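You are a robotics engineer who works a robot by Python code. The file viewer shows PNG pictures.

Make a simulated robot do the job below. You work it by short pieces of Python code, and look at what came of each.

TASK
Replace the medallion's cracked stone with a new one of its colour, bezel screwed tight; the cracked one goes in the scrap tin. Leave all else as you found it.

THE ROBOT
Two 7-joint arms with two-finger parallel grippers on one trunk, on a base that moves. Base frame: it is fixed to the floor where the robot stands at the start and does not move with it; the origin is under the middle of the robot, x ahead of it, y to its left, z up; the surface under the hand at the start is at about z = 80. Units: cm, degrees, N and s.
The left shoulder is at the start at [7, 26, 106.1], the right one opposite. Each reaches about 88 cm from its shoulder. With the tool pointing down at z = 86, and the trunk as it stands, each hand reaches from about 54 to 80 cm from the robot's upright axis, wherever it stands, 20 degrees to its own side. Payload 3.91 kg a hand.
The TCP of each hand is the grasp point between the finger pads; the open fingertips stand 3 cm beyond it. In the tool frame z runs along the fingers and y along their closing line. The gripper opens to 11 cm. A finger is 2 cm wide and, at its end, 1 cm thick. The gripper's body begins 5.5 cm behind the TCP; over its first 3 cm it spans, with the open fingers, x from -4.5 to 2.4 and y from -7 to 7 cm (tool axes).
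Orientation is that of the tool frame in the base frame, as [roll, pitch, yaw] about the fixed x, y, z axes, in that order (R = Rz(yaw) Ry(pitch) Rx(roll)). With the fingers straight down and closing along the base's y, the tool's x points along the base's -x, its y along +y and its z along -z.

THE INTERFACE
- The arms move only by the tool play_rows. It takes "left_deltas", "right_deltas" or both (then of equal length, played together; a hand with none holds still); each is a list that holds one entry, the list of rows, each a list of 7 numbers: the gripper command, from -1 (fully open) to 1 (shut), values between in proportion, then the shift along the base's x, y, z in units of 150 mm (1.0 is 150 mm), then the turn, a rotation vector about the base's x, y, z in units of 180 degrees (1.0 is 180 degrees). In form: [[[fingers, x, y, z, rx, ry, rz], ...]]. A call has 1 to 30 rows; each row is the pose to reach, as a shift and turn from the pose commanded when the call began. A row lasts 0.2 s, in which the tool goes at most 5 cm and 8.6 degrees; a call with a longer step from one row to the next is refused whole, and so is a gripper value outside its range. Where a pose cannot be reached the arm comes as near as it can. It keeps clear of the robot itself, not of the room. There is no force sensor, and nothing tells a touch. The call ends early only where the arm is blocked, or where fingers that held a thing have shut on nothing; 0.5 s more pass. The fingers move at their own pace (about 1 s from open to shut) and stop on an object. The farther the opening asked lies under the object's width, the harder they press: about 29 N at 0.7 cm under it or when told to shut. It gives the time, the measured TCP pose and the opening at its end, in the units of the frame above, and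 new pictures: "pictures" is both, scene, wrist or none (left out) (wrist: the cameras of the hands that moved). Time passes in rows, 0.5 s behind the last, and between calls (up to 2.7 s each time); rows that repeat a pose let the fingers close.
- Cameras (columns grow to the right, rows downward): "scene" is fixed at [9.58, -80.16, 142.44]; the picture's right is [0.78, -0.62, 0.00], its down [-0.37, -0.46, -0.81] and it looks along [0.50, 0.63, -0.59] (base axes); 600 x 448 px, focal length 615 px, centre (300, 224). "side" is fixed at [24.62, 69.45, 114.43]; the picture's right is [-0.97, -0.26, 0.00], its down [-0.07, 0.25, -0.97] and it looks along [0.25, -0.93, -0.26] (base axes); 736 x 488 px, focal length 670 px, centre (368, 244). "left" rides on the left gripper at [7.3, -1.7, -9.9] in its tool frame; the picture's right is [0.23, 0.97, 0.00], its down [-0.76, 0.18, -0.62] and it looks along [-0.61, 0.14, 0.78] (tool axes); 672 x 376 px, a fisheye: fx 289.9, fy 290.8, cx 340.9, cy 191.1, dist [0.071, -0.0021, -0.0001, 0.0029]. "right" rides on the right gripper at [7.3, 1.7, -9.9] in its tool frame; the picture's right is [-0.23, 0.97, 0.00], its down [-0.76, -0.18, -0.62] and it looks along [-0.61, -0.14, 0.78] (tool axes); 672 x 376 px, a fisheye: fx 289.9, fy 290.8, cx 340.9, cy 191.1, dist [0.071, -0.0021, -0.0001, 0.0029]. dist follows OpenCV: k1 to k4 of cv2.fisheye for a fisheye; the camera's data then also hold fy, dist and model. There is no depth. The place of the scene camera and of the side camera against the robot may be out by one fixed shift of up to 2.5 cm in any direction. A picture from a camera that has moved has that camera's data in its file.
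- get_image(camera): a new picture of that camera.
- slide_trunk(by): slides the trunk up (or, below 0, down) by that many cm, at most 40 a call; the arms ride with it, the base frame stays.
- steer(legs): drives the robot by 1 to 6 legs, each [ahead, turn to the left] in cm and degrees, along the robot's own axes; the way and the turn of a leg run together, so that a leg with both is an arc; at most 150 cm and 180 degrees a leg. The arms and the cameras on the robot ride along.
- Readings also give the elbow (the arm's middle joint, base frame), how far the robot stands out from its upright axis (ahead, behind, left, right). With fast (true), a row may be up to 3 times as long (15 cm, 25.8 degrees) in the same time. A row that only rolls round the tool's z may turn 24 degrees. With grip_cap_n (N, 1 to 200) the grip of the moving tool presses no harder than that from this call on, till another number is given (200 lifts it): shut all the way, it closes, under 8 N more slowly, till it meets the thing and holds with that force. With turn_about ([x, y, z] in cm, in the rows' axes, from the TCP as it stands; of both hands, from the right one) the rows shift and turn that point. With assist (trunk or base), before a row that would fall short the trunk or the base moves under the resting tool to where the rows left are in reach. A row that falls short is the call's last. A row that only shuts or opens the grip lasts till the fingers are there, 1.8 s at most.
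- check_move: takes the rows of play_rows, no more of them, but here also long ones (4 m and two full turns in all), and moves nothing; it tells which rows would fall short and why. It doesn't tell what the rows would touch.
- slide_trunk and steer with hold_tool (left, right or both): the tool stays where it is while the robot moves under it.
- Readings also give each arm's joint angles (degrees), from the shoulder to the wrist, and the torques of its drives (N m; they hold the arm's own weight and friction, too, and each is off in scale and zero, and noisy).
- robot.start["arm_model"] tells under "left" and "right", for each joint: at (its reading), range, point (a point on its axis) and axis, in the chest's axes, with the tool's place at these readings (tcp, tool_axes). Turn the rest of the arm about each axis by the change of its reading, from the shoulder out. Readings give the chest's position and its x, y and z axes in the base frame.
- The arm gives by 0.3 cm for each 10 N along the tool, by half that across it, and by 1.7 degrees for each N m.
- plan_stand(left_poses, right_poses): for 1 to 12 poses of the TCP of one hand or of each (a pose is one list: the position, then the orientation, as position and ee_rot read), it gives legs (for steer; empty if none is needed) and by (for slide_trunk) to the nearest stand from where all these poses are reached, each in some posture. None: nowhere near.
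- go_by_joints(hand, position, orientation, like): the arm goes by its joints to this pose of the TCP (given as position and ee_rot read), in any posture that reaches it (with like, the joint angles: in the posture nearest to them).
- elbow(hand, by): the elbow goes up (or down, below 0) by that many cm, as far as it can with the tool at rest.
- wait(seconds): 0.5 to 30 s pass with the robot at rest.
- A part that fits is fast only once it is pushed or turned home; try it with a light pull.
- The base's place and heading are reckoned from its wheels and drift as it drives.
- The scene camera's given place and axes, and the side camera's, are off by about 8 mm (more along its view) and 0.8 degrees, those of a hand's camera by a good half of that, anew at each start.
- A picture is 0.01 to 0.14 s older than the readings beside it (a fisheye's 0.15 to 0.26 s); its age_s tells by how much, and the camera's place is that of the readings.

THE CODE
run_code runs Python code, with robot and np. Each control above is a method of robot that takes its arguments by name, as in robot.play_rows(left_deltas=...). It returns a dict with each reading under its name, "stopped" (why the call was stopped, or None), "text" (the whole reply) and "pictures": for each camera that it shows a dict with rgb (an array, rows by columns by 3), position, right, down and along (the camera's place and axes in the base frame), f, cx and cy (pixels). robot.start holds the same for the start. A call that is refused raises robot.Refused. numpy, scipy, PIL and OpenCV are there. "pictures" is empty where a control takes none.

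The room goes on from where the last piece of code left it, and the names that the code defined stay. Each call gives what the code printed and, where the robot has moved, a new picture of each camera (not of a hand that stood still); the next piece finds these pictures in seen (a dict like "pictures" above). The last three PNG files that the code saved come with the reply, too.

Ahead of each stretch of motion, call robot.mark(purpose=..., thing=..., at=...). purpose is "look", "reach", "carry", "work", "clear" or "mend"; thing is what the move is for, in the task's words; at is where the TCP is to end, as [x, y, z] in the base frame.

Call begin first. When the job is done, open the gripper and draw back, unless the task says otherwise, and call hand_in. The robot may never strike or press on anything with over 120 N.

Request:
begin()

```text
The code runs in /workdir/runs/start0.
time_s: 0.0
left_position: [59.0, 21.56, 98.54]
left_ee_rot: [-180.0, -0.1, -180.0]
left_width: 11.01
left_joint angles: [122.3, 18.5, -115.3, 77.5, -83.6, 32.8, 143.9]
left_joint torques: [21.16, -2.38, 3.26, -3.42, -0.53, -0.36, -0.12]
left_elbow: [38.77, 35.17, 124.55]
right_position: [55.83, -26.28, 96.45]
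right_ee_rot: [180.0, 0.1, 180.0]
right_width: 11.0
right_joint angles: [121.6, 28.6, -112.9, 89.8, -83.6, 27.4, 147.2]
right_joint torques: [18.4, -4.02, 6.53, -3.81, 0.23, 0.3, 0.19]
right_elbow: [37.08, -41.59, 123.27]
trunk travel left (down, up): [-57.1, 36.9]
robot x, y, heading: [-0.32, 0.21, 0.2]
stands out: [64.4, 28.4, 43.5, 49.6]
chest position: [0.07, 0.03, 106.13]
chest axes: [[1.0, 0.0, -0.0002], [0.0, 1.0, 0.0], [0.0002, 0.0, 1.0]]
at 0 s; pictures: scene, right, left, side
```

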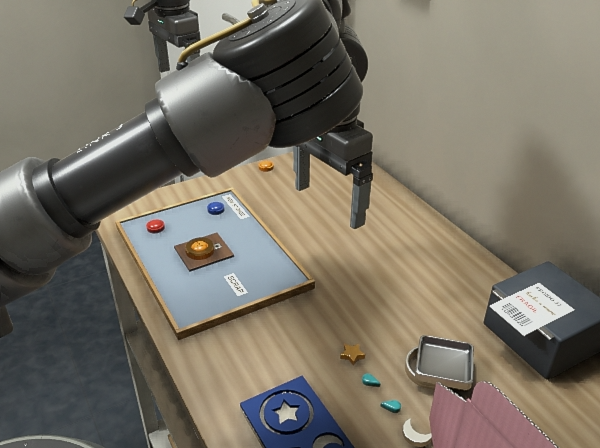

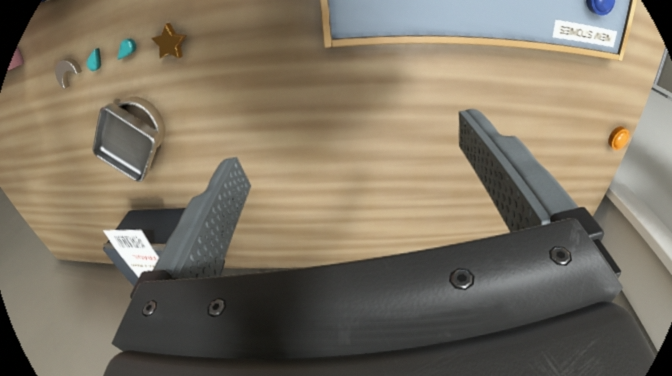

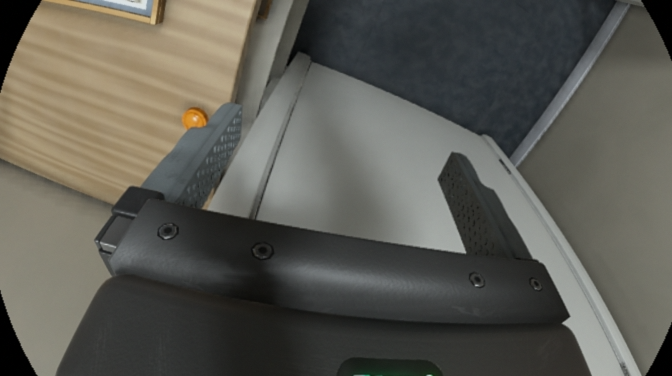

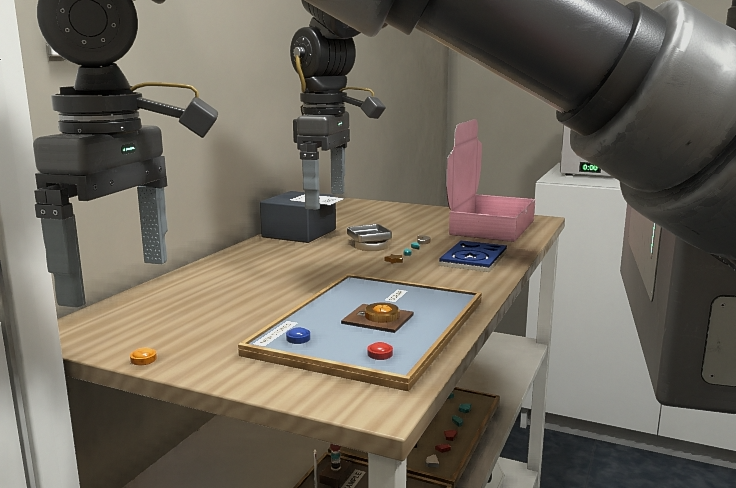

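```python
from PIL import Image
import cv2
print(robot.start.keys())
P=robot.start['pictures']
for k,v in P.items():
    print(k,{a:(b if a!='rgb' else b.shape) for a,b in v.items()})
def crop(p,box,s,name):
    im=Image.fromarray(p['rgb'] if isinstance(p,dict) else p).crop(box)
    im=im.resize((int(im.width*s),int(im.height*s)),Image.BICUBIC); im.save(name)
crop(P['scene'],(110,140,330,350),5,'a.png')
crop(P['side'],(230,210,500,400),5,'b.png')
crop(P['scene'],(230,310,530,448),4,'c.png')
print(robot.start['arm_model'])
```

```text
dict_keys(['stopped', 'text', 'time_s', 'left_position', 'left_ee_rot', 'left_width', 'left_joint angles', 'left_joint torques', 'left_elbow', 'right_position', 'right_ee_rot', 'right_width', 'right_joint angles', 'right_joint torques', 'right_elbow', 'trunk travel left (down, up)', 'robot x, y, heading', 'stands out', 'chest position', 'chest axes', 'pictures', 'arm_model'])
scene {'position': array([  9.58, -80.16, 142.44]), 'right': array([ 0.7828, -0.6223,  0.    ]), 'down': array([-0.3664, -0.4608, -0.8083]), 'along': array([ 0.503 ,  0.6327, -0.5888]), 'f': 615.4, 'cx': 300.0, 'cy': 224.0, 'age_s': 0.096, 'rgb': (448, 600, 3)}
right {'position': array([ 48.64, -24.61, 106.33]), 'right': array([2.280e-01, 9.737e-01, 2.000e-04]), 'down': array([ 0.7614, -0.1784,  0.6233]), 'along': array([ 0.6068, -0.142 , -0.782 ]), 'f': 289.9, 'cx': 340.9, 'cy': 191.1, 'fy': 290.8, 'dist': array([ 0.071 , -0.0021, -0.0001,  0.0029]), 'model': 'fisheye', 'age_s': 0.174, 'rgb': (376, 672, 3)}
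left {'position': array([ 51.65,  19.8 , 108.61]), 'right': array([-2.281e-01,  9.736e-01,  4.000e-04]), 'down': array([0.7617, 0.1782, 0.623 ]), 'along': array([ 0.6065,  0.1424, -0.7823]), 'f': 289.9, 'cx': 340.9, 'cy': 191.1, 'fy': 290.8, 'dist': array([ 0.071 , -0.0021, -0.0001,  0.0029]), 'model': 'fisheye', 'age_s': 0.178, 'rgb': (376, 672, 3)}
side {'position': array([ 24.62,  69.45, 114.43]), 'right': array([-0.9655, -0.2603,  0.    ]), 'down': array([-0.0679,  0.2518, -0.9654]), 'along': array([ 0.2513, -0.9321, -0.2608]), 'f': 670.4, 'cx': 368.0, 'cy': 244.0, 'age_s': 0.063, 'rgb': (488, 736, 3)}
{'left': {'at': [122.34, 18.49, -115.35, 77.48, -83.65, 32.76, 143.92], 'range': [[-66.0, 170.0], [-23.0, 147.0], [-147.0, 147.0], [2.0, 144.0], [-84.0, 84.0], [-115.0, 115.0], [-172.0, 172.0]], 'point': [[6.98, 18.78, 0.01], [6.98, 26.02, 0.01], [16.07, 29.62, 5.77], [38.75, 35.36, 18.57], [55.57, 19.07, 18.08], [58.95, 21.54, 11.56], [58.95, 21.54, 6.06]], 'axis': [[0.0, -1.0, 0.0], [-0.5352, 0.0, 0.8447], [-0.8011, -0.3171, -0.5076], [0.369, 0.406, -0.8361], [-0.68, -0.4953, -0.5406], [-0.5889, 0.8082, 0.0003], [0.0006, 0.0001, 1.0]], 'slides': [False, False, False, False, False, False, False], 'tcp': [58.94, 21.54, -7.44], 'tool_axes': [[-1.0, -0.0001, 0.0006], [-0.0001, 1.0, -0.0001], [-0.0006, -0.0001, -1.0]]}, 'right': {'at': [121.56, 28.56, -112.86, 89.83, -83.65, 27.4, 147.24], 'range': [[-66.0, 170.0], [-23.0, 147.0], [-147.0, 147.0], [2.0, 144.0], [-84.0, 84.0], [-115.0, 115.0], [-172.0, 172.0]], 'point': [[6.98, -18.78, 0.01], [6.98, -26.01, 0.01], [15.47, -31.44, 5.23], [37.09, -41.59, 17.1], [52.88, -24.34, 16.23], [55.88, -26.27, 9.35], [55.88, -26.27, 3.85]], 'axis': [[0.0, -1.0, 0.0], [0.5236, 0.0, -0.852], [0.7483, -0.4781, 0.4599], [-0.3243, 0.3412,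 0.8823], [0.7466, -0.4805, 0.4602], [0.5415, 0.8407, -0.0007], [-0.0004, -0.0005, -1.0]], 'slides': [False, False, False, False, False, False, False], 'tcp': [55.87, -26.28, -9.65], 'tool_axes': [[-1.0, 0.0004, 0.0004], [0.0004, 1.0, -0.0005], [-0.0004, -0.0005, -1.0]]}}
at 0 s; pictures: a.png, b.png, c.png
```

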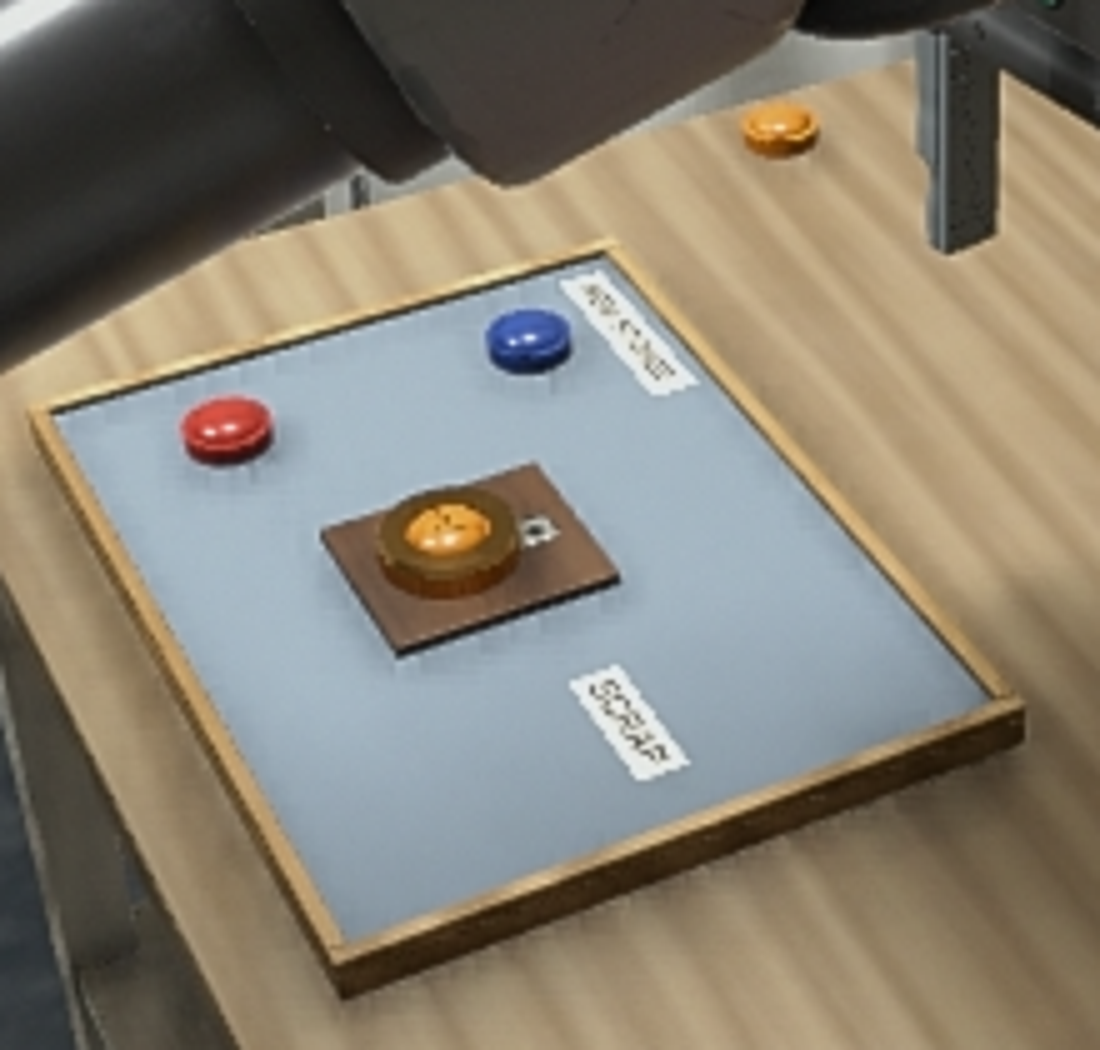

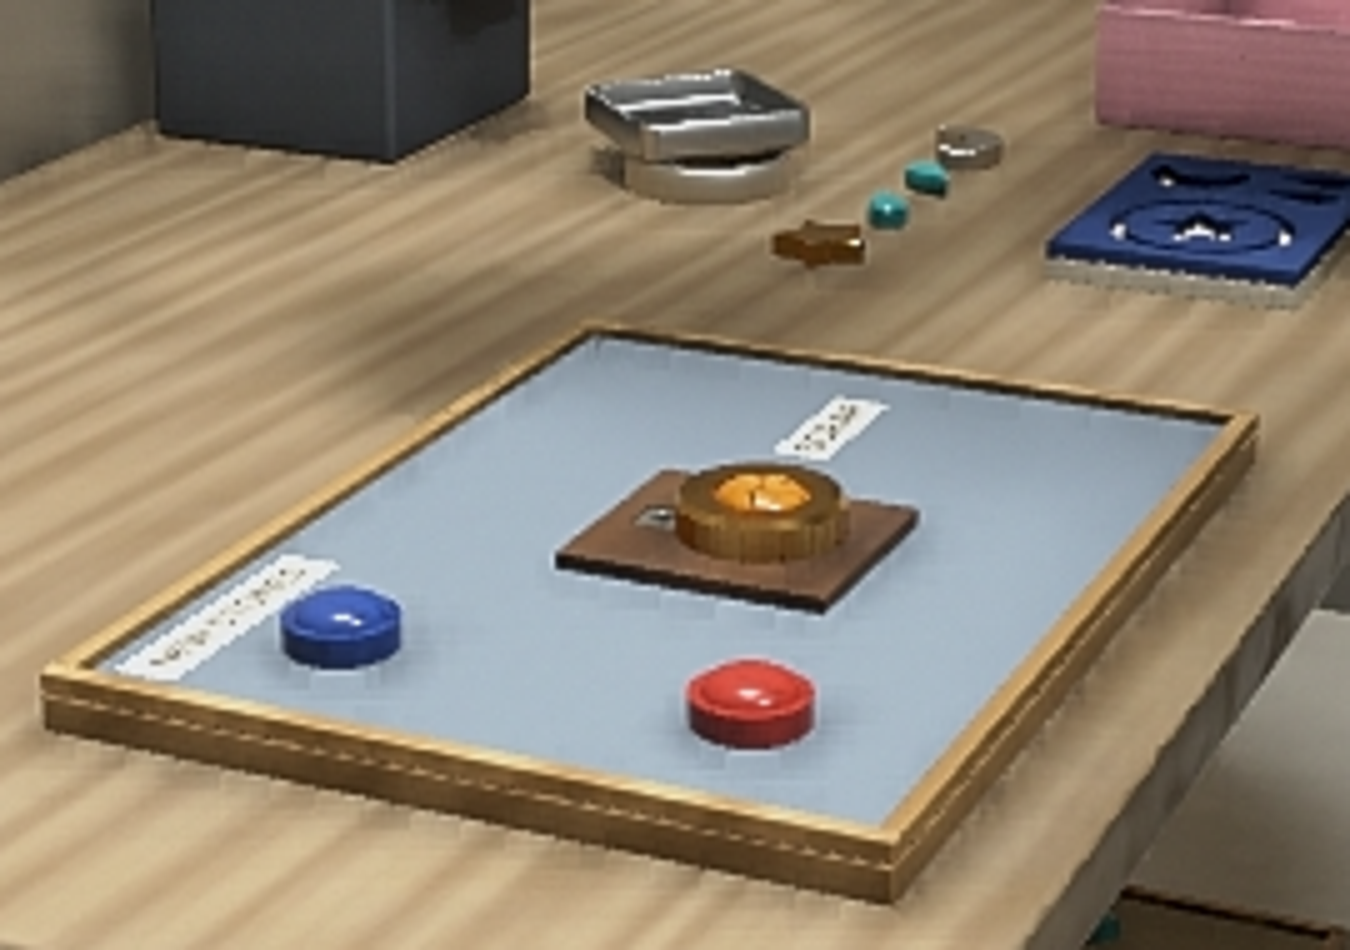

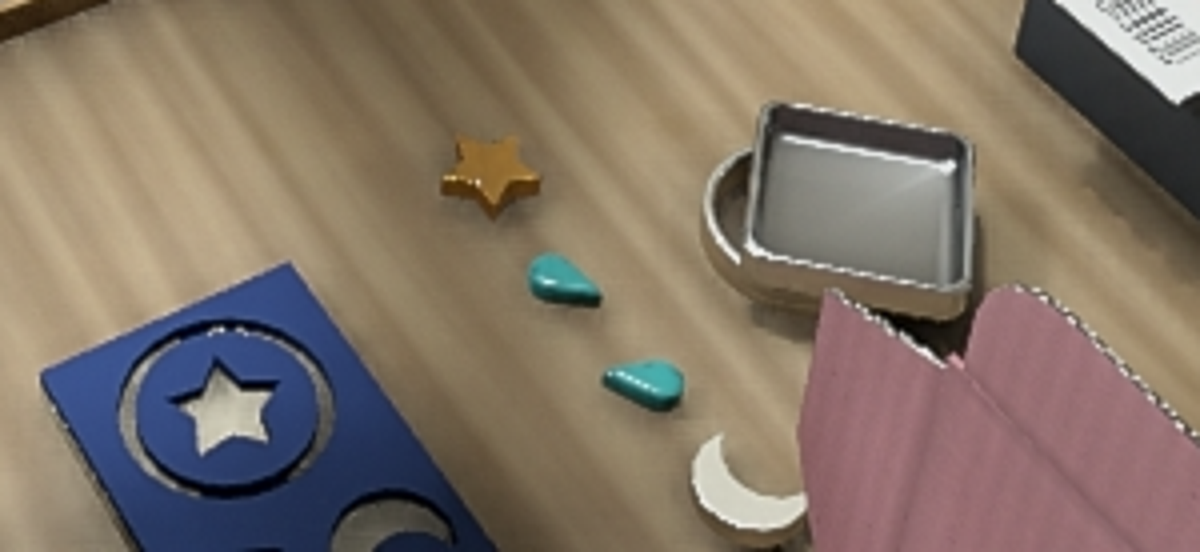

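```python
from scipy.spatial.transform import Rotation as Rot
def ray(p,u,v):
    if p.get('model')=='fisheye':
        K=np.array([[p['f'],0,p['cx']],[0,p['fy'],p['cy']],[0,0,1.]])
        x,y=cv2.fisheye.undistortPoints(np.array([[[u,v]]],float),K,np.array(p['dist'],float)).ravel()
    else:
        x=(u-p['cx'])/p['f']; y=(v-p['cy'])/p['f']
    d=x*np.array(p['right'])+y*np.array(p['down'])+np.array(p['along'])
    return np.array(p['position'],float),d/np.linalg.norm(d)
def onz(p,u,v,z):
    o,d=ray(p,u,v); return o+d*(z-o[2])/d[2]
def proj(p,X):
    X=np.atleast_2d(np.array(X,float))-p['position']
    c=np.stack([X@p['right'],X@p['down'],X@p['along']],1)
    if p.get('model')=='fisheye':
        r=np.hypot(c[:,0],c[:,1]); th=np.arctan2(r,c[:,2]); k=p['dist']
        td=th*(1+k[0]*th**2+k[1]*th**4+k[2]*th**6+k[3]*th**8)
        return np.stack([p['cx']+p['f']*td*c[:,0]/r,p['cy']+p['fy']*td*c[:,1]/r],1)
    return np.stack([p['cx']+p['f']*c[:,0]/c[:,2],p['cy']+p['f']*c[:,1]/c[:,2]],1)
def tri(obs):
    A=np.zeros((3,3));b=np.zeros(3);rs=[]
    for p,u,v in obs:
        o,d=ray(p,u,v);M=np.eye(3)-np.outer(d,d);A+=M;b+=M@o;rs.append((o,M))
    X=np.linalg.solve(A,b)
    return X.round(2),[round(float(np.linalg.norm(M@(X-o))),2) for o,M in rs]
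S,D,L,R=P['scene'],P['side'],P['left'],P['right']
a=lambda x,y:(S,110+x/5-.5,140+y/5-.5)
b=lambda x,y:(D,230+x/5-.5,210+y/5-.5)
c=lambda x,y:(S,230+x/4-.5,310+y/4-.5)
print('bezel top',tri([a(449,529),b(762,489)]))
print('red',tri([a(227,421),b(751,690)]))
print('blue',tri([a(528,333),b(341,614)]))
print('amber',tri([a(780,122),(D,143,353)]))
print('tray c1',tri([a(612,240),b(43,667)]))
print('tray c2',tri([a(30,410),b(895,846)]))
print('tray c3',tri([a(337,965),b(1257,414)]))
print('tray c4',tri([a(1025,703),b(592,324)]))
print('plate',tri([a(321,533),b(826,600)]),tri([a(535,462),b(556,556)]),tri([a(620,577),b(664,469)]),tri([a(398,652),b(918,510)]))
print('star',tri([c(490,168),b(820,237)]))
crop(R,(40,10,220,200),5,'a.png')
crop(R,(520,0,672,180),5,'b.png')
crop(L,(100,0,280,160),5,'c.png')
```

```text
bezel top (array([ 44.4 , -11.22,  83.31]), [0.08, 0.08])
red (array([42.09, -0.63, 82.43]), [0.01, 0.01])
blue (array([52.81, -2.33, 82.41]), [0.13, 0.13])
amber (array([69.28,  5.66, 81.16]), [0.16, 0.16])
tray c1 (array([58.87,  1.61, 81.91]), [0.2, 0.2])
tray c2 (array([37.53,  4.95, 81.74]), [0.02, 0.02])
tray c3 (array([ 32.84, -24.37,  82.07]), [0.01, 0.01])
tray c4 (array([ 54.09, -27.64,  82.05]), [0.01, 0.01])
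plate (array([41.82, -7.38, 82.01]), [0.04, 0.04]) (array([49.21, -8.38, 82.02]), [0.08, 0.08]) (array([ 48.12, -15.16,  82.08]), [0.15, 0.15]) (array([ 40.78, -14.04,  82.06]), [0.06, 0.06])
star (array([ 49.6 , -40.98,  81.41]), [0.18, 0.18])
at 0 s; pictures: a.png, b.png, c.png
```

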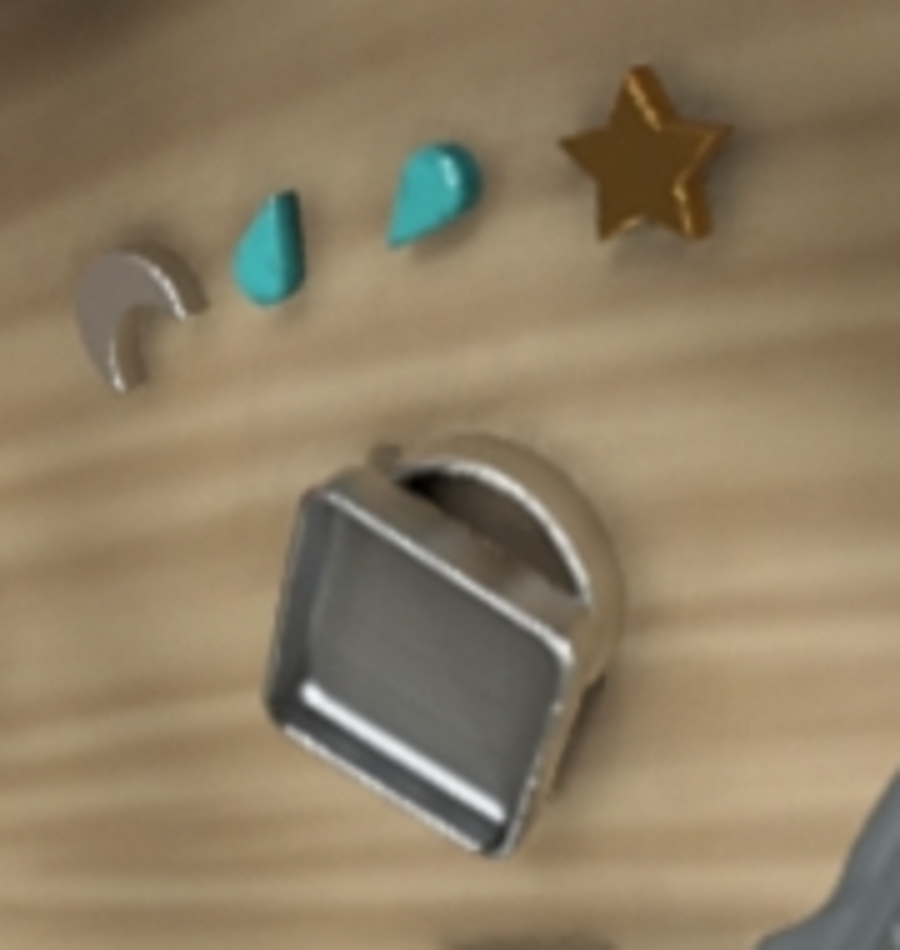

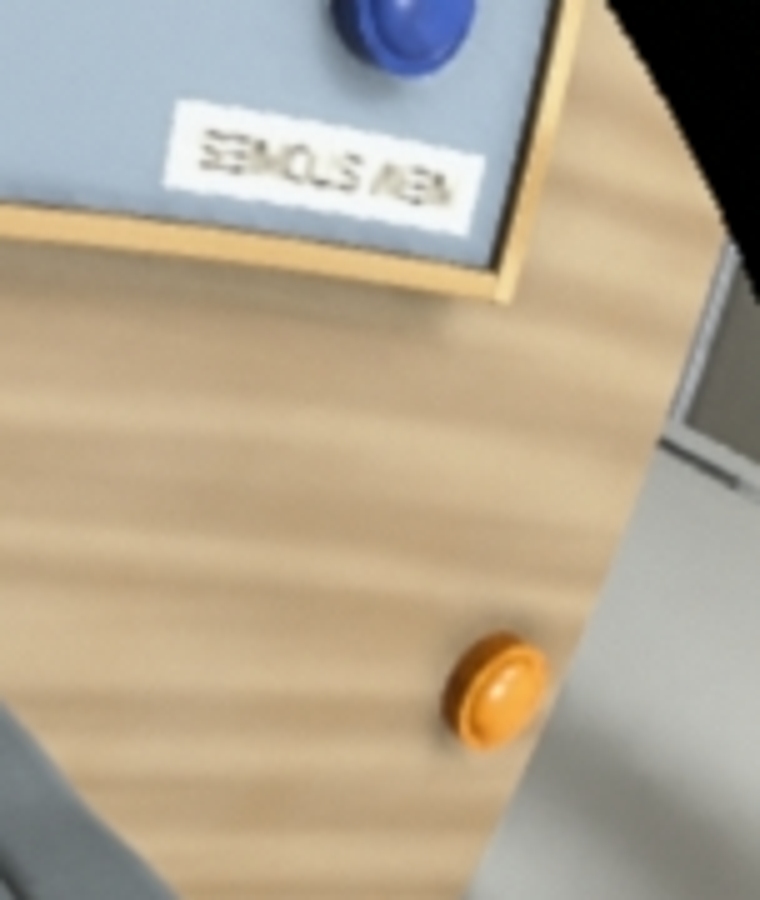

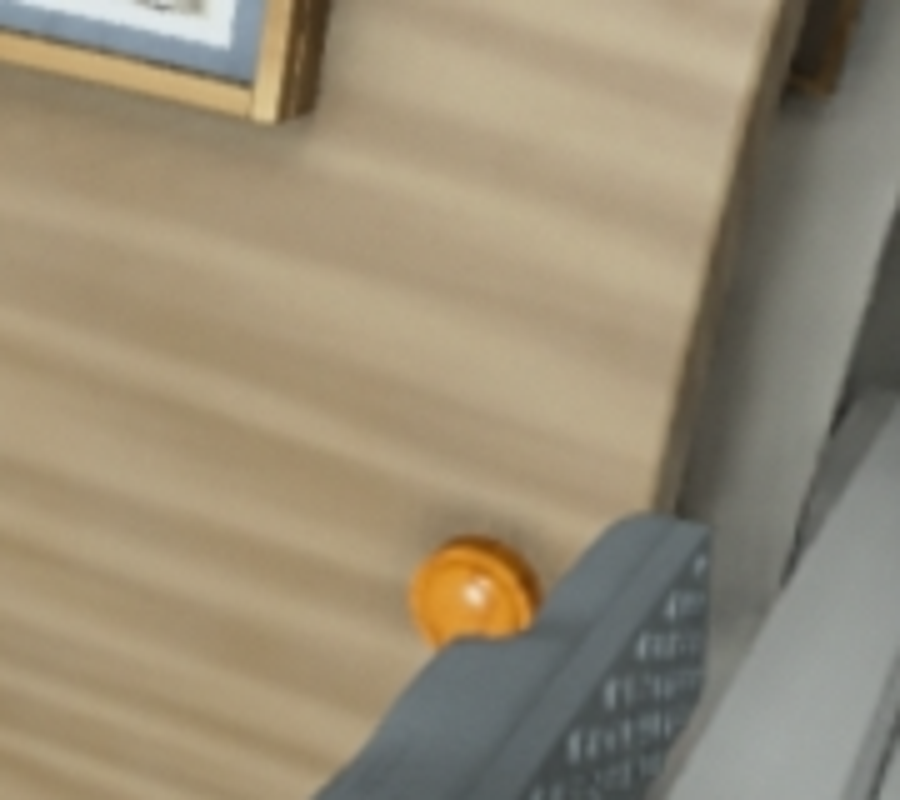

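```python
r1=lambda x,y:(R,40+x/5-.5,10+y/5-.5)
r2=lambda x,y:(R,520+x/5-.5,y/5-.5)
l1=lambda x,y:(L,100+x/5-.5,y/5-.5)
print('amber',tri([r2(503,693),l1(473,603)]))
print('tray c1',tri([r2(513,304),l1(276,124)]))
print('label',tri([r2(470,236),l1(231,49)]), tri([a(598,269),b(112,666)]))
for z in (80.5,81,81.5): print('star',onz(*r1(640,165),z))
print('tin', tri([c(768,102),b(643,122)]),tri([c(972,133),b(586,86)]),tri([c(970,290),b(738,69)]),tri([c(746,249),b(808,107)]))
for z in (82.5,83,83.5): print([onz(*r1(*q),z).round(1) for q in [(575,648),(497,860),(266,715),(313,485)]])
crop(D,(290,380,520,488),5,'a.png')
crop(D,(335,285,425,340),14,'b.png')
crop(S,(168,225,243,280),16,'c.png')
```

```text
amber (array([67.5 ,  6.78, 81.05]), [0.4, 0.4])
tray c1 (array([57.23,  3.04, 81.84]), [0.27, 0.27])
label (array([55.88,  1.8 , 81.48]), [0.25, 0.25]) (array([57.57,  0.6 , 81.67]), [0.18, 0.18])
star [ 48.12251804 -40.83219426  80.5       ]
star [ 48.13253511 -40.51817579  81.        ]
star [ 48.14255219 -40.20415732  81.5       ]
tin (array([ 57.33, -45.9 ,  83.72]), [0.37, 0.37]) (array([ 61.2 , -50.98,  83.76]), [0.2, 0.2]) (array([ 56.12, -55.01,  83.8 ]), [0.25, 0.25]) (array([ 52.05, -49.75,  83.79]), [0.26, 0.26])
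[array([ 56.1, -46. ,  82.5]), array([ 60.3, -51.7,  82.5]), array([ 55. , -55.7,  82.5]), array([ 50.8, -50.2,  82.5])]
[array([ 56. , -45.6,  83. ]), array([ 60.1, -51.1,  83. ]), array([ 54.8, -55.1,  83. ]), array([ 50.8, -49.7,  83. ])]
[array([ 55.8, -45.1,  83.5]), array([ 59.8, -50.5,  83.5]), array([ 54.7, -54.4,  83.5]), array([ 50.7, -49.2,  83.5])]
at 0 s; pictures: a.png, b.png, c.png
```

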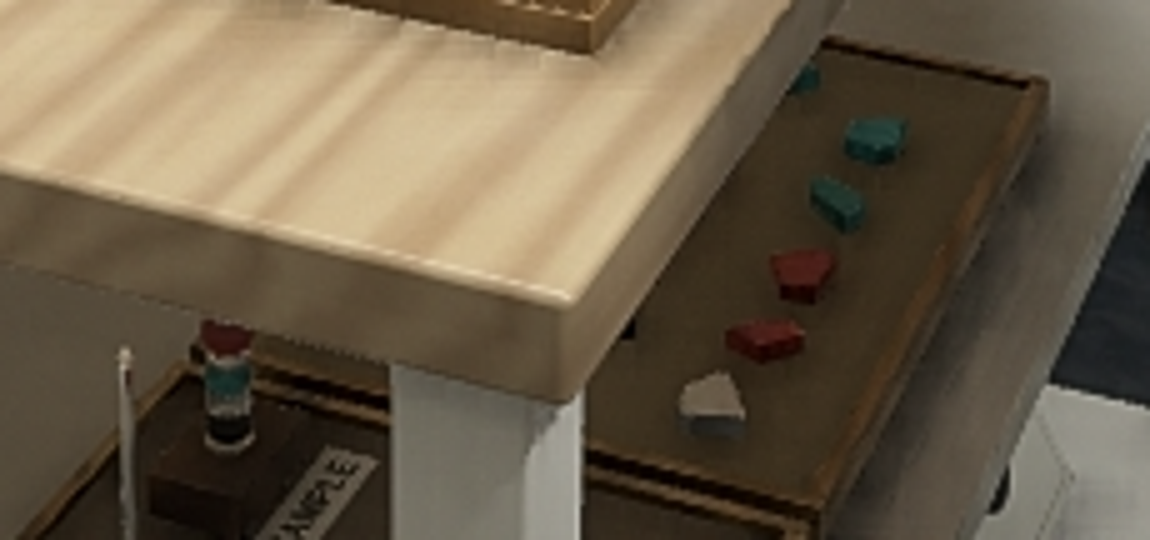

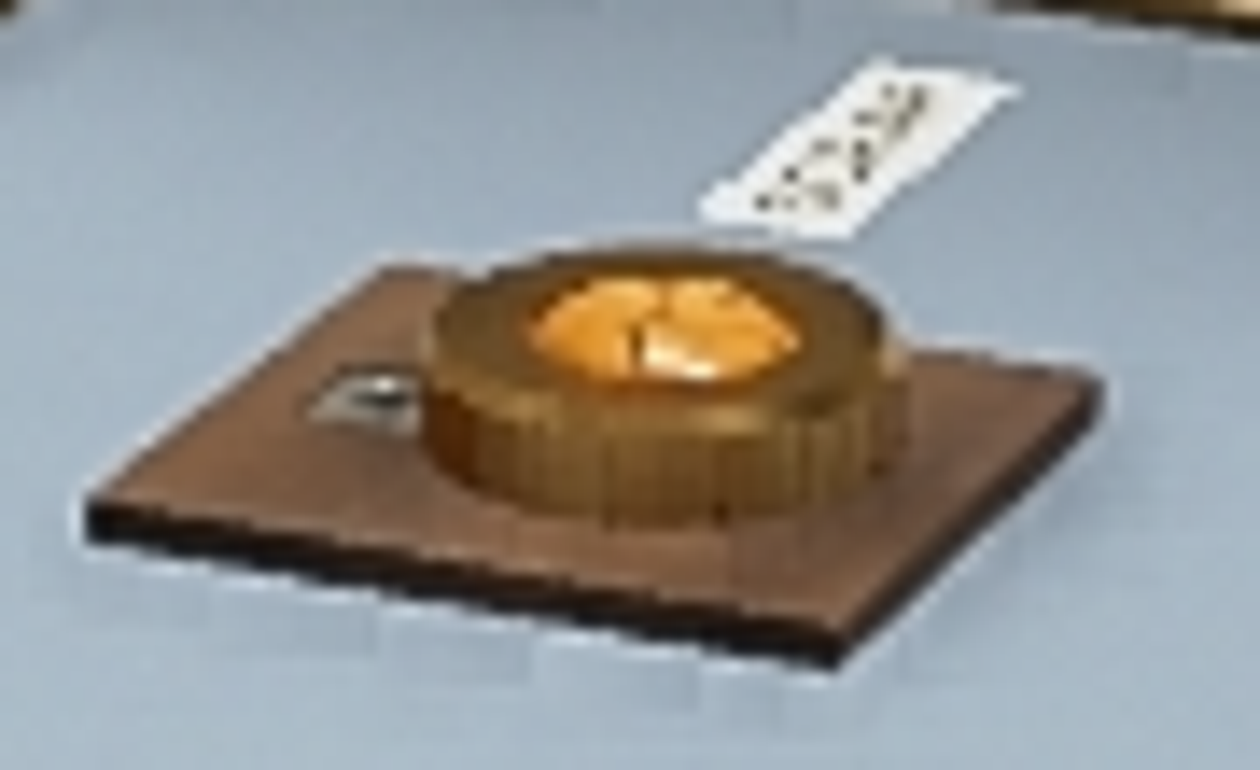

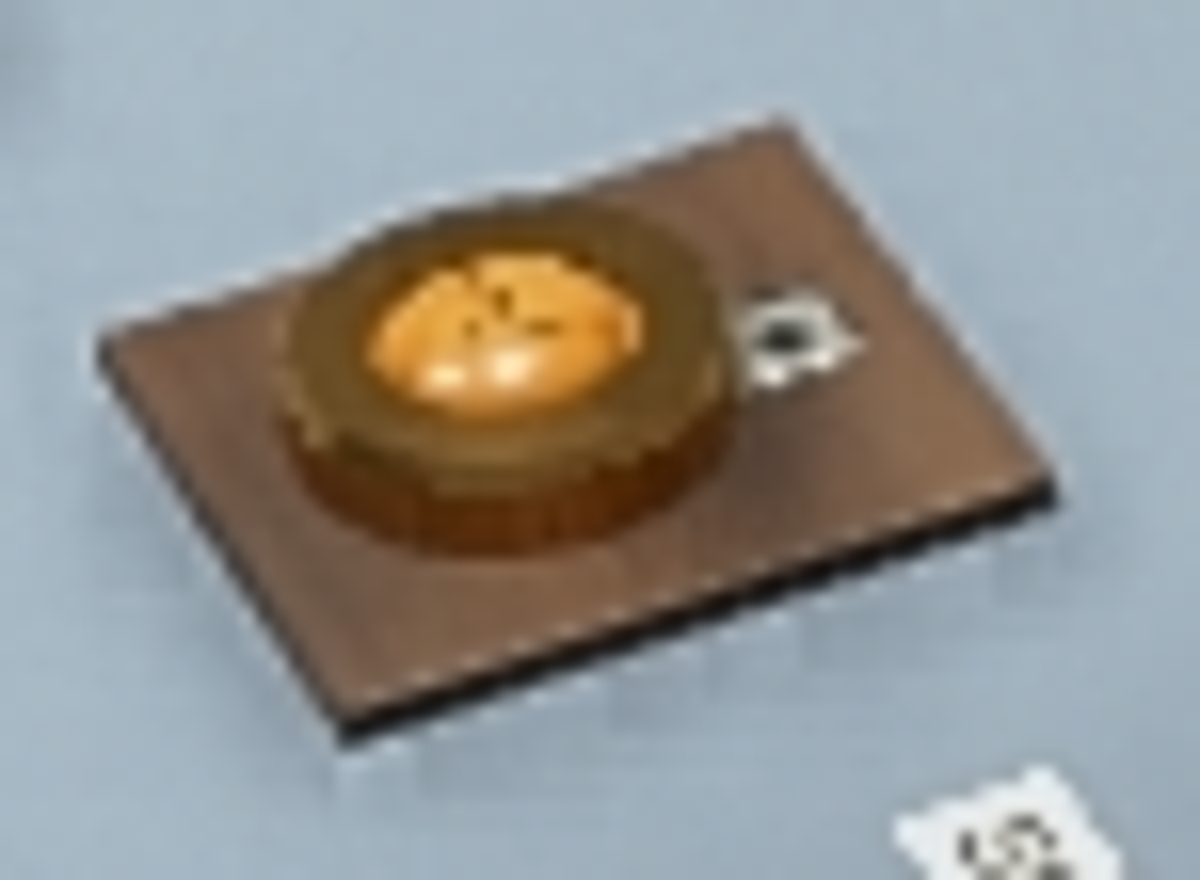

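```python
AM=robot.start['arm_model']
def fk(hand,q,chest=np.array([0.07,0.03,106.13]),pts=False):
    m=AM[hand];Rm=np.eye(3);t=np.zeros(3);ps=[]
    for i in range(7):
        p=np.array(m['point'][i]);ax=np.array(m['axis'][i]);ax=ax/np.linalg.norm(ax)
        ps.append(Rm@p+t+chest)
        Ri=Rot.from_rotvec(ax*np.radians(q[i]-m['at'][i])).as_matrix()
        t=t+Rm@(p-Ri@p);Rm=Rm@Ri
    X=Rm@np.array(m['tcp'])+t+chest; T=Rm@np.array(m['tool_axes']).T
    return (X,T,ps) if pts else (X,T)
from scipy.optimize import least_squares
def Rdown(yaw): return Rot.from_euler('xyz',[180,0,yaw],degrees=True)
def ik(hand,X,Rt,dz,q0):
    ch=np.array([0.07,0.03,106.13+dz]);rg=np.array(AM[hand]['range'])
    mid=rg.mean(1);hw=(rg[:,1]-rg[:,0])/2
    def f(q):
        x,T=fk(hand,q,ch)
        return np.r_[x-X,30*(T[:,2]-Rt.as_matrix()[:,2]),0.05*((q-mid)/hw)**3]
    s=least_squares(f,np.clip(q0,rg[:,0]+1,rg[:,1]-1),bounds=(rg[:,0],rg[:,1]))
    x,T,ps=fk(hand,s.x,ch,True)
    return s.x.round(0),np.abs(s.fun[:6]).max().round(2),ps[3].round(0),round(np.degrees(np.arctan2(T[1,0],T[0,0])))
for dz in (0,10,15,20,25,30):
    print('dz',dz)
    for h,X in [('left',(42.8,-10.2,85.2)),('left',(42.8,-10.2,95)),('left',(45,18,95)),('right',(42.8,-10.2,85.2)),('right',(42.8,-10.2,95)),('right',(55.3,-49.8,86)),('right',(67.5,6.8,83.3))]:
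        print(' ',h,X,*ik(h,np.array(X),Rdown(180),dz,np.array(AM[h]['at'])))
print(robot.plan_stand(left_poses=[[42.8,-10.2,85.2,180,0,180],[42.8,-10.2,95,180,0,180]],right_poses=[[42.8,-10.2,85.2,180,0,180],[42.8,-10.2,95,180,0,180],[55.3,-49.8,86,180,0,180],[67.5,6.8,83.3,180,0,180]])['text'])
```

```text
dz 0
  left (42.8, -10.2, 85.2) [ 115.  -17. -111.   91.  -61.   24.  -18.] 0.0 [ 40.  12. 120.] -37
  left (42.8, -10.2, 95) [ 129.  -15. -109.   89.  -59.   37.  -15.] 0.0 [ 36.  13. 128.] -33
  left (45, 18, 95) [ 131.   25. -118.  120.  -64.   28.   19.] 0.0 [ 35.  39. 128.] 17
  right (42.8, -10.2, 85.2) [ 117.   13. -115.  121.  -61.   13.  -23.] 0.0 [ 41. -32. 122.] 38
  right (42.8, -10.2, 95) [ 130.   15. -112.  119.  -61.   28.   19.] 0.0 [ 36. -33. 129.] -5
  right (55.3, -49.8, 86) [ 119.   48. -133.   79.  -73.   22.   24.] 0.0 [ 32. -53. 117.] -87
  right (67.5, 6.8, 83.3) [ 105.  -23. -147.   40.  -43.   53.  -16.] 1.95 [ 41. -10. 113.] 8
dz 10
  left (42.8, -10.2, 85.2) [ 100.  -18. -113.   86.  -65.   11.  -21.] 0.0 [ 42.  12. 121.] -36
  left (42.8, -10.2, 95) [ 115.  -17. -111.   91.  -62.   23.  -18.] 0.0 [ 40.  12. 130.] -37
  left (45, 18, 95) [ 117.   24. -119.  121.  -63.   13.   15.] 0.0 [ 39.  39. 131.] 11
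  right (42.8, -10.2, 85.2) [ 103.   11. -118.  117.  -62.    0.  -23.] 0.0 [ 44. -31. 123.] 35
  right (42.8, -10.2, 95) [ 117.   13. -115.  121.  -61.   13.  -23.] 0.0 [ 41. -32. 132.] 38
  right (55.3, -49.8, 86) [ 102.   50. -122.   76.  -69.   13.   19.] 0.0 [ 33. -53. 120.] -82
  right (67.5, 6.8, 83.3) [  94.  -23. -147.   35.  -43.   45.  -19.] 2.21 [ 41. -10. 116.] 8
dz 15
  left (42.8, -10.2, 85.2) [  92.  -18. -114.   82.  -66.    5.  -22.] 0.0 [ 42.  12. 121.] -33
  left (42.8, -10.2, 95) [ 107.  -17. -112.   89.  -63.   17.  -20.] 0.0 [ 41.  12. 131.] -37
  left (45, 18, 95) [ 110.   24. -120.  120.  -63.    6.  -19.] 0.0 [ 41.  39. 132.] -21
  right (42.8, -10.2, 85.2) [  95.   11. -119.  113.  -62.   -6.  -22.] 0.0 [ 45. -31. 123.] 31
  right (42.8, -10.2, 95) [ 110.   12. -117.  120.  -61.    6.  -23.] 0.0 [ 43. -31. 133.] 37
  right (55.3, -49.8, 86) [  93.   50. -117.   73.  -67.    9.   11.] 0.0 [ 33. -53. 121.] -78
  right (67.5, 6.8, 83.3) [  88.  -23. -147.   32.  -43.   41.  -19.] 2.65 [ 41. -10. 117.] 6
dz 20
  left (42.8, -10.2, 85.2) [  83.  -18. -114.   75.  -68.   -1.  -23.] 0.0 [ 42.  11. 121.] -28
  left (42.8, -10.2, 95) [ 100.  -18. -113.   86.  -65.   11.  -21.] 0.0 [ 42.  12. 131.] -36
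  left (45, 18, 95) [ 103.   23. -120.  117.  -63.   -1.  -18.] 0.0 [ 42.  39. 132.] -19
  right (42.8, -10.2, 85.2) [  87.   11. -119.  107.  -62.  -11.  -22.] 0.0 [ 45. -31. 123.] 26
  right (42.8, -10.2, 95) [ 102.   11. -118.  117.  -62.   -0.  -23.] 0.0 [ 44. -31. 133.] 35
  right (55.3, -49.8, 86) [  84.   49. -111.   67.  -65.    6.  -14.] 0.0 [ 34. -53. 122.] -55
  right (67.5, 6.8, 83.3) [  82.  -23. -147.   28.  -42.   37.  -18.] 3.29 [ 41. -10. 119.] 4
dz 25
  left (42.8, -10.2, 85.2) [  74.  -18. -112.   67.  -69.   -7.  -24.] 0.0 [ 40.  11. 121.] -21
  left (42.8, -10.2, 95) [  91.  -18. -114.   81.  -66.    5.  -22.] 0.0 [ 42.  12. 131.] -33
  left (45, 18, 95) [  95.   23. -119.  113.  -63.   -6.  -17.] 0.0 [ 43.  39. 133.] -14
  right (42.8, -10.2, 85.2) [  79.   12. -117.  100.  -63.  -15.  -22.] 0.0 [ 44. -31. 123.] 19
  right (42.8, -10.2, 95) [  95.   11. -119.  112.  -62.   -6.  -22.] 0.0 [ 45. -31. 133.] 30
  right (55.3, -49.8, 86) [  76.   46. -106.   60.  -62.    4.  -16.] 0.0 [ 34. -51. 123.] -58
  right (67.5, 6.8, 83.3) [  76.  -23. -147.   24.  -41.   34.  172.] 4.15 [ 40. -10. 120.] 171
dz 30
  left (42.8, -10.2, 85.2) [  64.  -19. -105.   55.  -70.  -16.  -25.] 0.0 [ 38.  11. 120.] -9
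  left (42.8, -10.2, 95) [  83.  -18. -114.   75.  -68.   -1.  -23.] 0.0 [ 42.  11. 131.] -28
  left (45, 18, 95) [  87.   23. -118.  107.  -63.  -11.  -17.] 0.0 [ 43.  38. 133.] -9
  right (42.8, -10.2, 85.2) [  71.   12. -114.   92.  -63.  -20.  -22.] 0.0 [ 42. -31. 123.] 11
  right (42.8, -10.2, 95) [  87.   11. -119.  107.  -62.  -11.  -22.] 0.0 [ 45. -31. 133.] 25
  right (55.3, -49.8, 86) [  68.   42. -100.   49.  -60.    3.  -17.] 0.0 [ 35. -49. 124.] -63
  right (67.5, 6.8, 83.3) [  70.  -23. -147.   20.  -39.   30.  -17.] 5.22 [ 38. -10. 122.] -3
legs: None
by: None
at 0 s; pictures: scene, side
```

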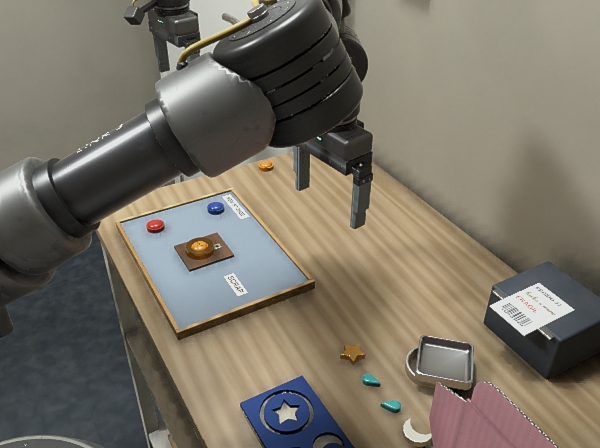

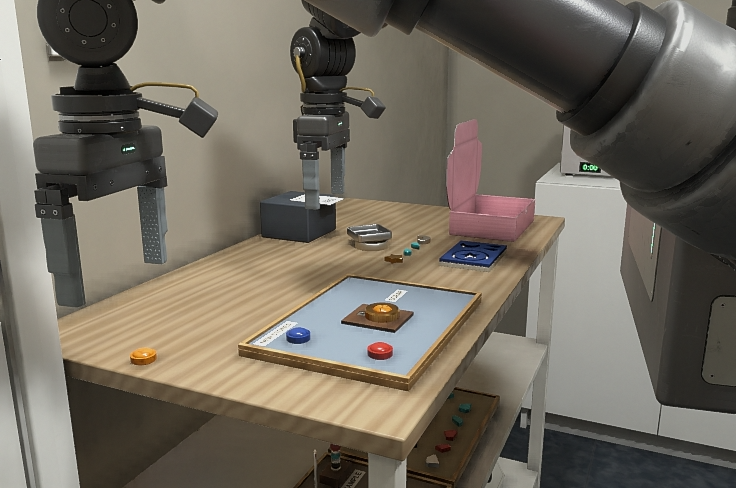

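```python
cur={h:dict(p=np.array(robot.start[h+'_position'],float),R=Rot.from_euler('xyz',robot.start[h+'_ee_rot'],degrees=True),g=-1.0) for h in ('left','right')}
def rows_for(h,poses):
    out=[]
    for g,p,Rr in poses:
        out.append([float(g)]+list((np.array(p)-cur[h]['p'])/15)+list((Rr*cur[h]['R'].inv()).as_rotvec()/np.pi))
    return [out]
def chk(h,wps):
    r=robot.check_move(**{h+'_deltas':rows_for(h,[(-1,w[:3],Rdown(w[3])) for w in wps])})
    print(h,wps,'\n  ',r['text'])
B=[42.8,-10.2]
chk('right',[B+[92,180],B+[85.2,180]])
chk('left',[B+[92,180],B+[85.2,180]])
chk('right',[B+[92,160],B+[85.2,160],B+[85.2,250],B+[85.2,340],B+[85.2,430]])
chk('right',[B+[92,90],B+[85.2,0],B+[85.2,-80]])
chk('left',[[67.5,6.8,90,180],[67.5,6.8,83.3,180]])
chk('right',[[67.5,6.8,90,180],[67.5,6.8,83.3,180]])
chk('right',[[55.3,-49.8,90,180],[55.3,-49.8,86,180]])
```

```text
right [[42.8, -10.2, 92, 180], [42.8, -10.2, 85.2, 180]] 
   right hand would fall short: row 1, 2 (row 1: joint 5, 7 at its end (1 is at the shoulder); short by 9.7 cm and 0.0 degrees; another posture of the arm reaches the last pose; with assist the robot looks for a place from which the rows are in reach)
left [[42.8, -10.2, 92, 180], [42.8, -10.2, 85.2, 180]] 
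   left hand would fall short: row 1, 2 (row 1: joint 5, 7 at its end (1 is at the shoulder); short by 19.1 cm and 0.0 degrees; another posture of the arm reaches the last pose; with assist the robot looks for a place from which the rows are in reach)
right [[42.8, -10.2, 92, 160], [42.8, -10.2, 85.2, 160], [42.8, -10.2, 85.2, 250], [42.8, -10.2, 85.2, 340], [42.8, -10.2, 85.2, 430]] 
   right hand would fall short: row 1, 2, 3, 5 (row 1: joint 5, 7 at its end (1 is at the shoulder); short by 13.2 cm and 12.0 degrees; another posture of the arm reaches the last pose; with assist the robot looks for a place from which the rows are in reach)
right [[42.8, -10.2, 92, 90], [42.8, -10.2, 85.2, 0], [42.8, -10.2, 85.2, -80]] 
   right hand would fall short: row 1, 2, 3 (row 1: joint 5, 7 at its end (1 is at the shoulder); short by 17.3 cm and 73.0 degrees; another posture of the arm reaches the last pose; with assist the robot looks for a place from which the rows are in reach)
left [[67.5, 6.8, 90, 180], [67.5, 6.8, 83.3, 180]] 
   every row is in reach
right [[67.5, 6.8, 90, 180], [67.5, 6.8, 83.3, 180]] 
   right hand would fall short: row 1, 2 (row 1: the arm would meet the robot's body; short by 6.9 cm and 0.0 degrees; no clear posture reaches the last pose from here; it does with the base 10.0 cm ahead and 0.0 to the left; it does with the tool turned by [21.0, -21.0, 0.0] degrees about the base axes; with assist the robot looks for a place from which the rows are in reach)
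right [[55.3, -49.8, 90, 180], [55.3, -49.8, 86, 180]] 
   every row is in reach
at 0 s; pictures: scene, side
```

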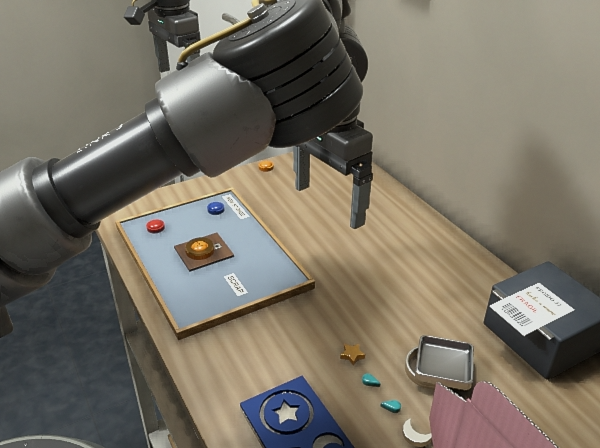

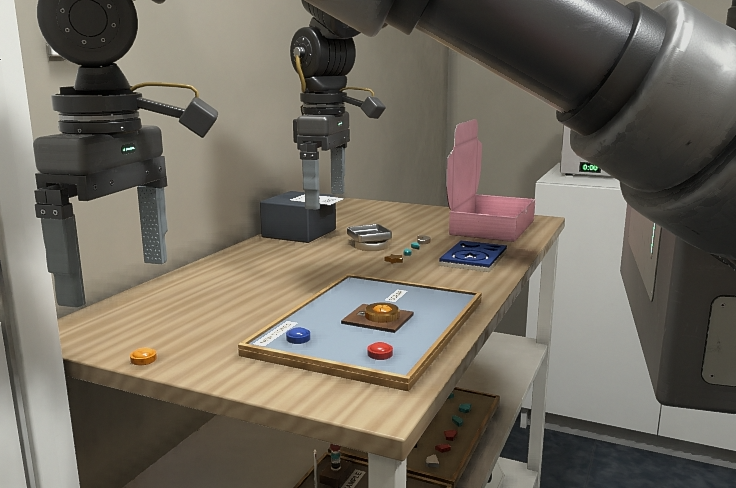

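```python
chk('right',[B+[92,215],B+[85.2,215],B+[85.2,300],B+[85.2,390],B+[85.2,480],B+[85.2,535]])
chk('right',[B+[92,200],B+[85.2,200],B+[85.2,300],B+[85.2,390],B+[85.2,480],B+[85.2,550]])
chk('left',[[67.5,6.8,90,150],[67.5,6.8,83.3,150],[67.5,6.8,90,150],B+[92,110],B+[85.2,110]])
def overlay(p,pts,box,s,name,lines=()):
    im=np.array(Image.fromarray(p['rgb']).crop(box).resize((int((box[2]-box[0])*s),int((box[3]-box[1])*s)),Image.BICUBIC))
    f=lambda X:((proj(p,X)+.5-np.array(box[:2]))*s)
    if len(pts):
        for u,v in f(pts): cv2.drawMarker(im,(int(u),int(v)),(255,0,0),cv2.MARKER_CROSS,10,1)
    for ln in lines:
        for u,v in f(ln): cv2.circle(im,(int(u),int(v)),1,(0,255,0),-1)
    Image.fromarray(im).save(name)
def tips(h,w):
    return [cur[h]['p']+cur[h]['R'].apply([x,y,3]) for x in(-1,0,1) for y in (-w/2,w/2,-w/2-1,w/2+1)]
overlay(R,tips('right',11),(140,80,600,300),3.5,'a.png')
overlay(L,tips('left',11),(120,80,580,300),3.5,'b.png')
overlay(D,tips('left',11)+tips('right',11),(20,130,380,330),4.5,'c.png')
```

```text
right [[42.8, -10.2, 92, 215], [42.8, -10.2, 85.2, 215], [42.8, -10.2, 85.2, 300], [42.8, -10.2, 85.2, 390], [42.8, -10.2, 85.2, 480], [42.8, -10.2, 85.2, 535]] 
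   right hand would fall short: row 4, 5, 6 (row 4: joint 5, 7 at its end (1 is at the shoulder); short by 0.2 cm and 170.0 degrees; another posture of the arm reaches the last pose; with assist the robot looks for a place from which the rows are in reach)
right [[42.8, -10.2, 92, 200], [42.8, -10.2, 85.2, 200], [42.8, -10.2, 85.2, 300], [42.8, -10.2, 85.2, 390], [42.8, -10.2, 85.2, 480], [42.8, -10.2, 85.2, 550]] 
   right hand would fall short: row 2, 4, 5, 6 (row 2: joint 5, 7 at its end (1 is at the shoulder); short by 3.5 cm and 0.0 degrees; another posture of the arm reaches the last pose; with assist the robot looks for a place from which the rows are in reach)
left [[67.5, 6.8, 90, 150], [67.5, 6.8, 83.3, 150], [67.5, 6.8, 90, 150], [42.8, -10.2, 92, 110], [42.8, -10.2, 85.2, 110]] 
   every row is in reach
at 0 s; pictures: scene, side, a.png, b.png, c.png
```

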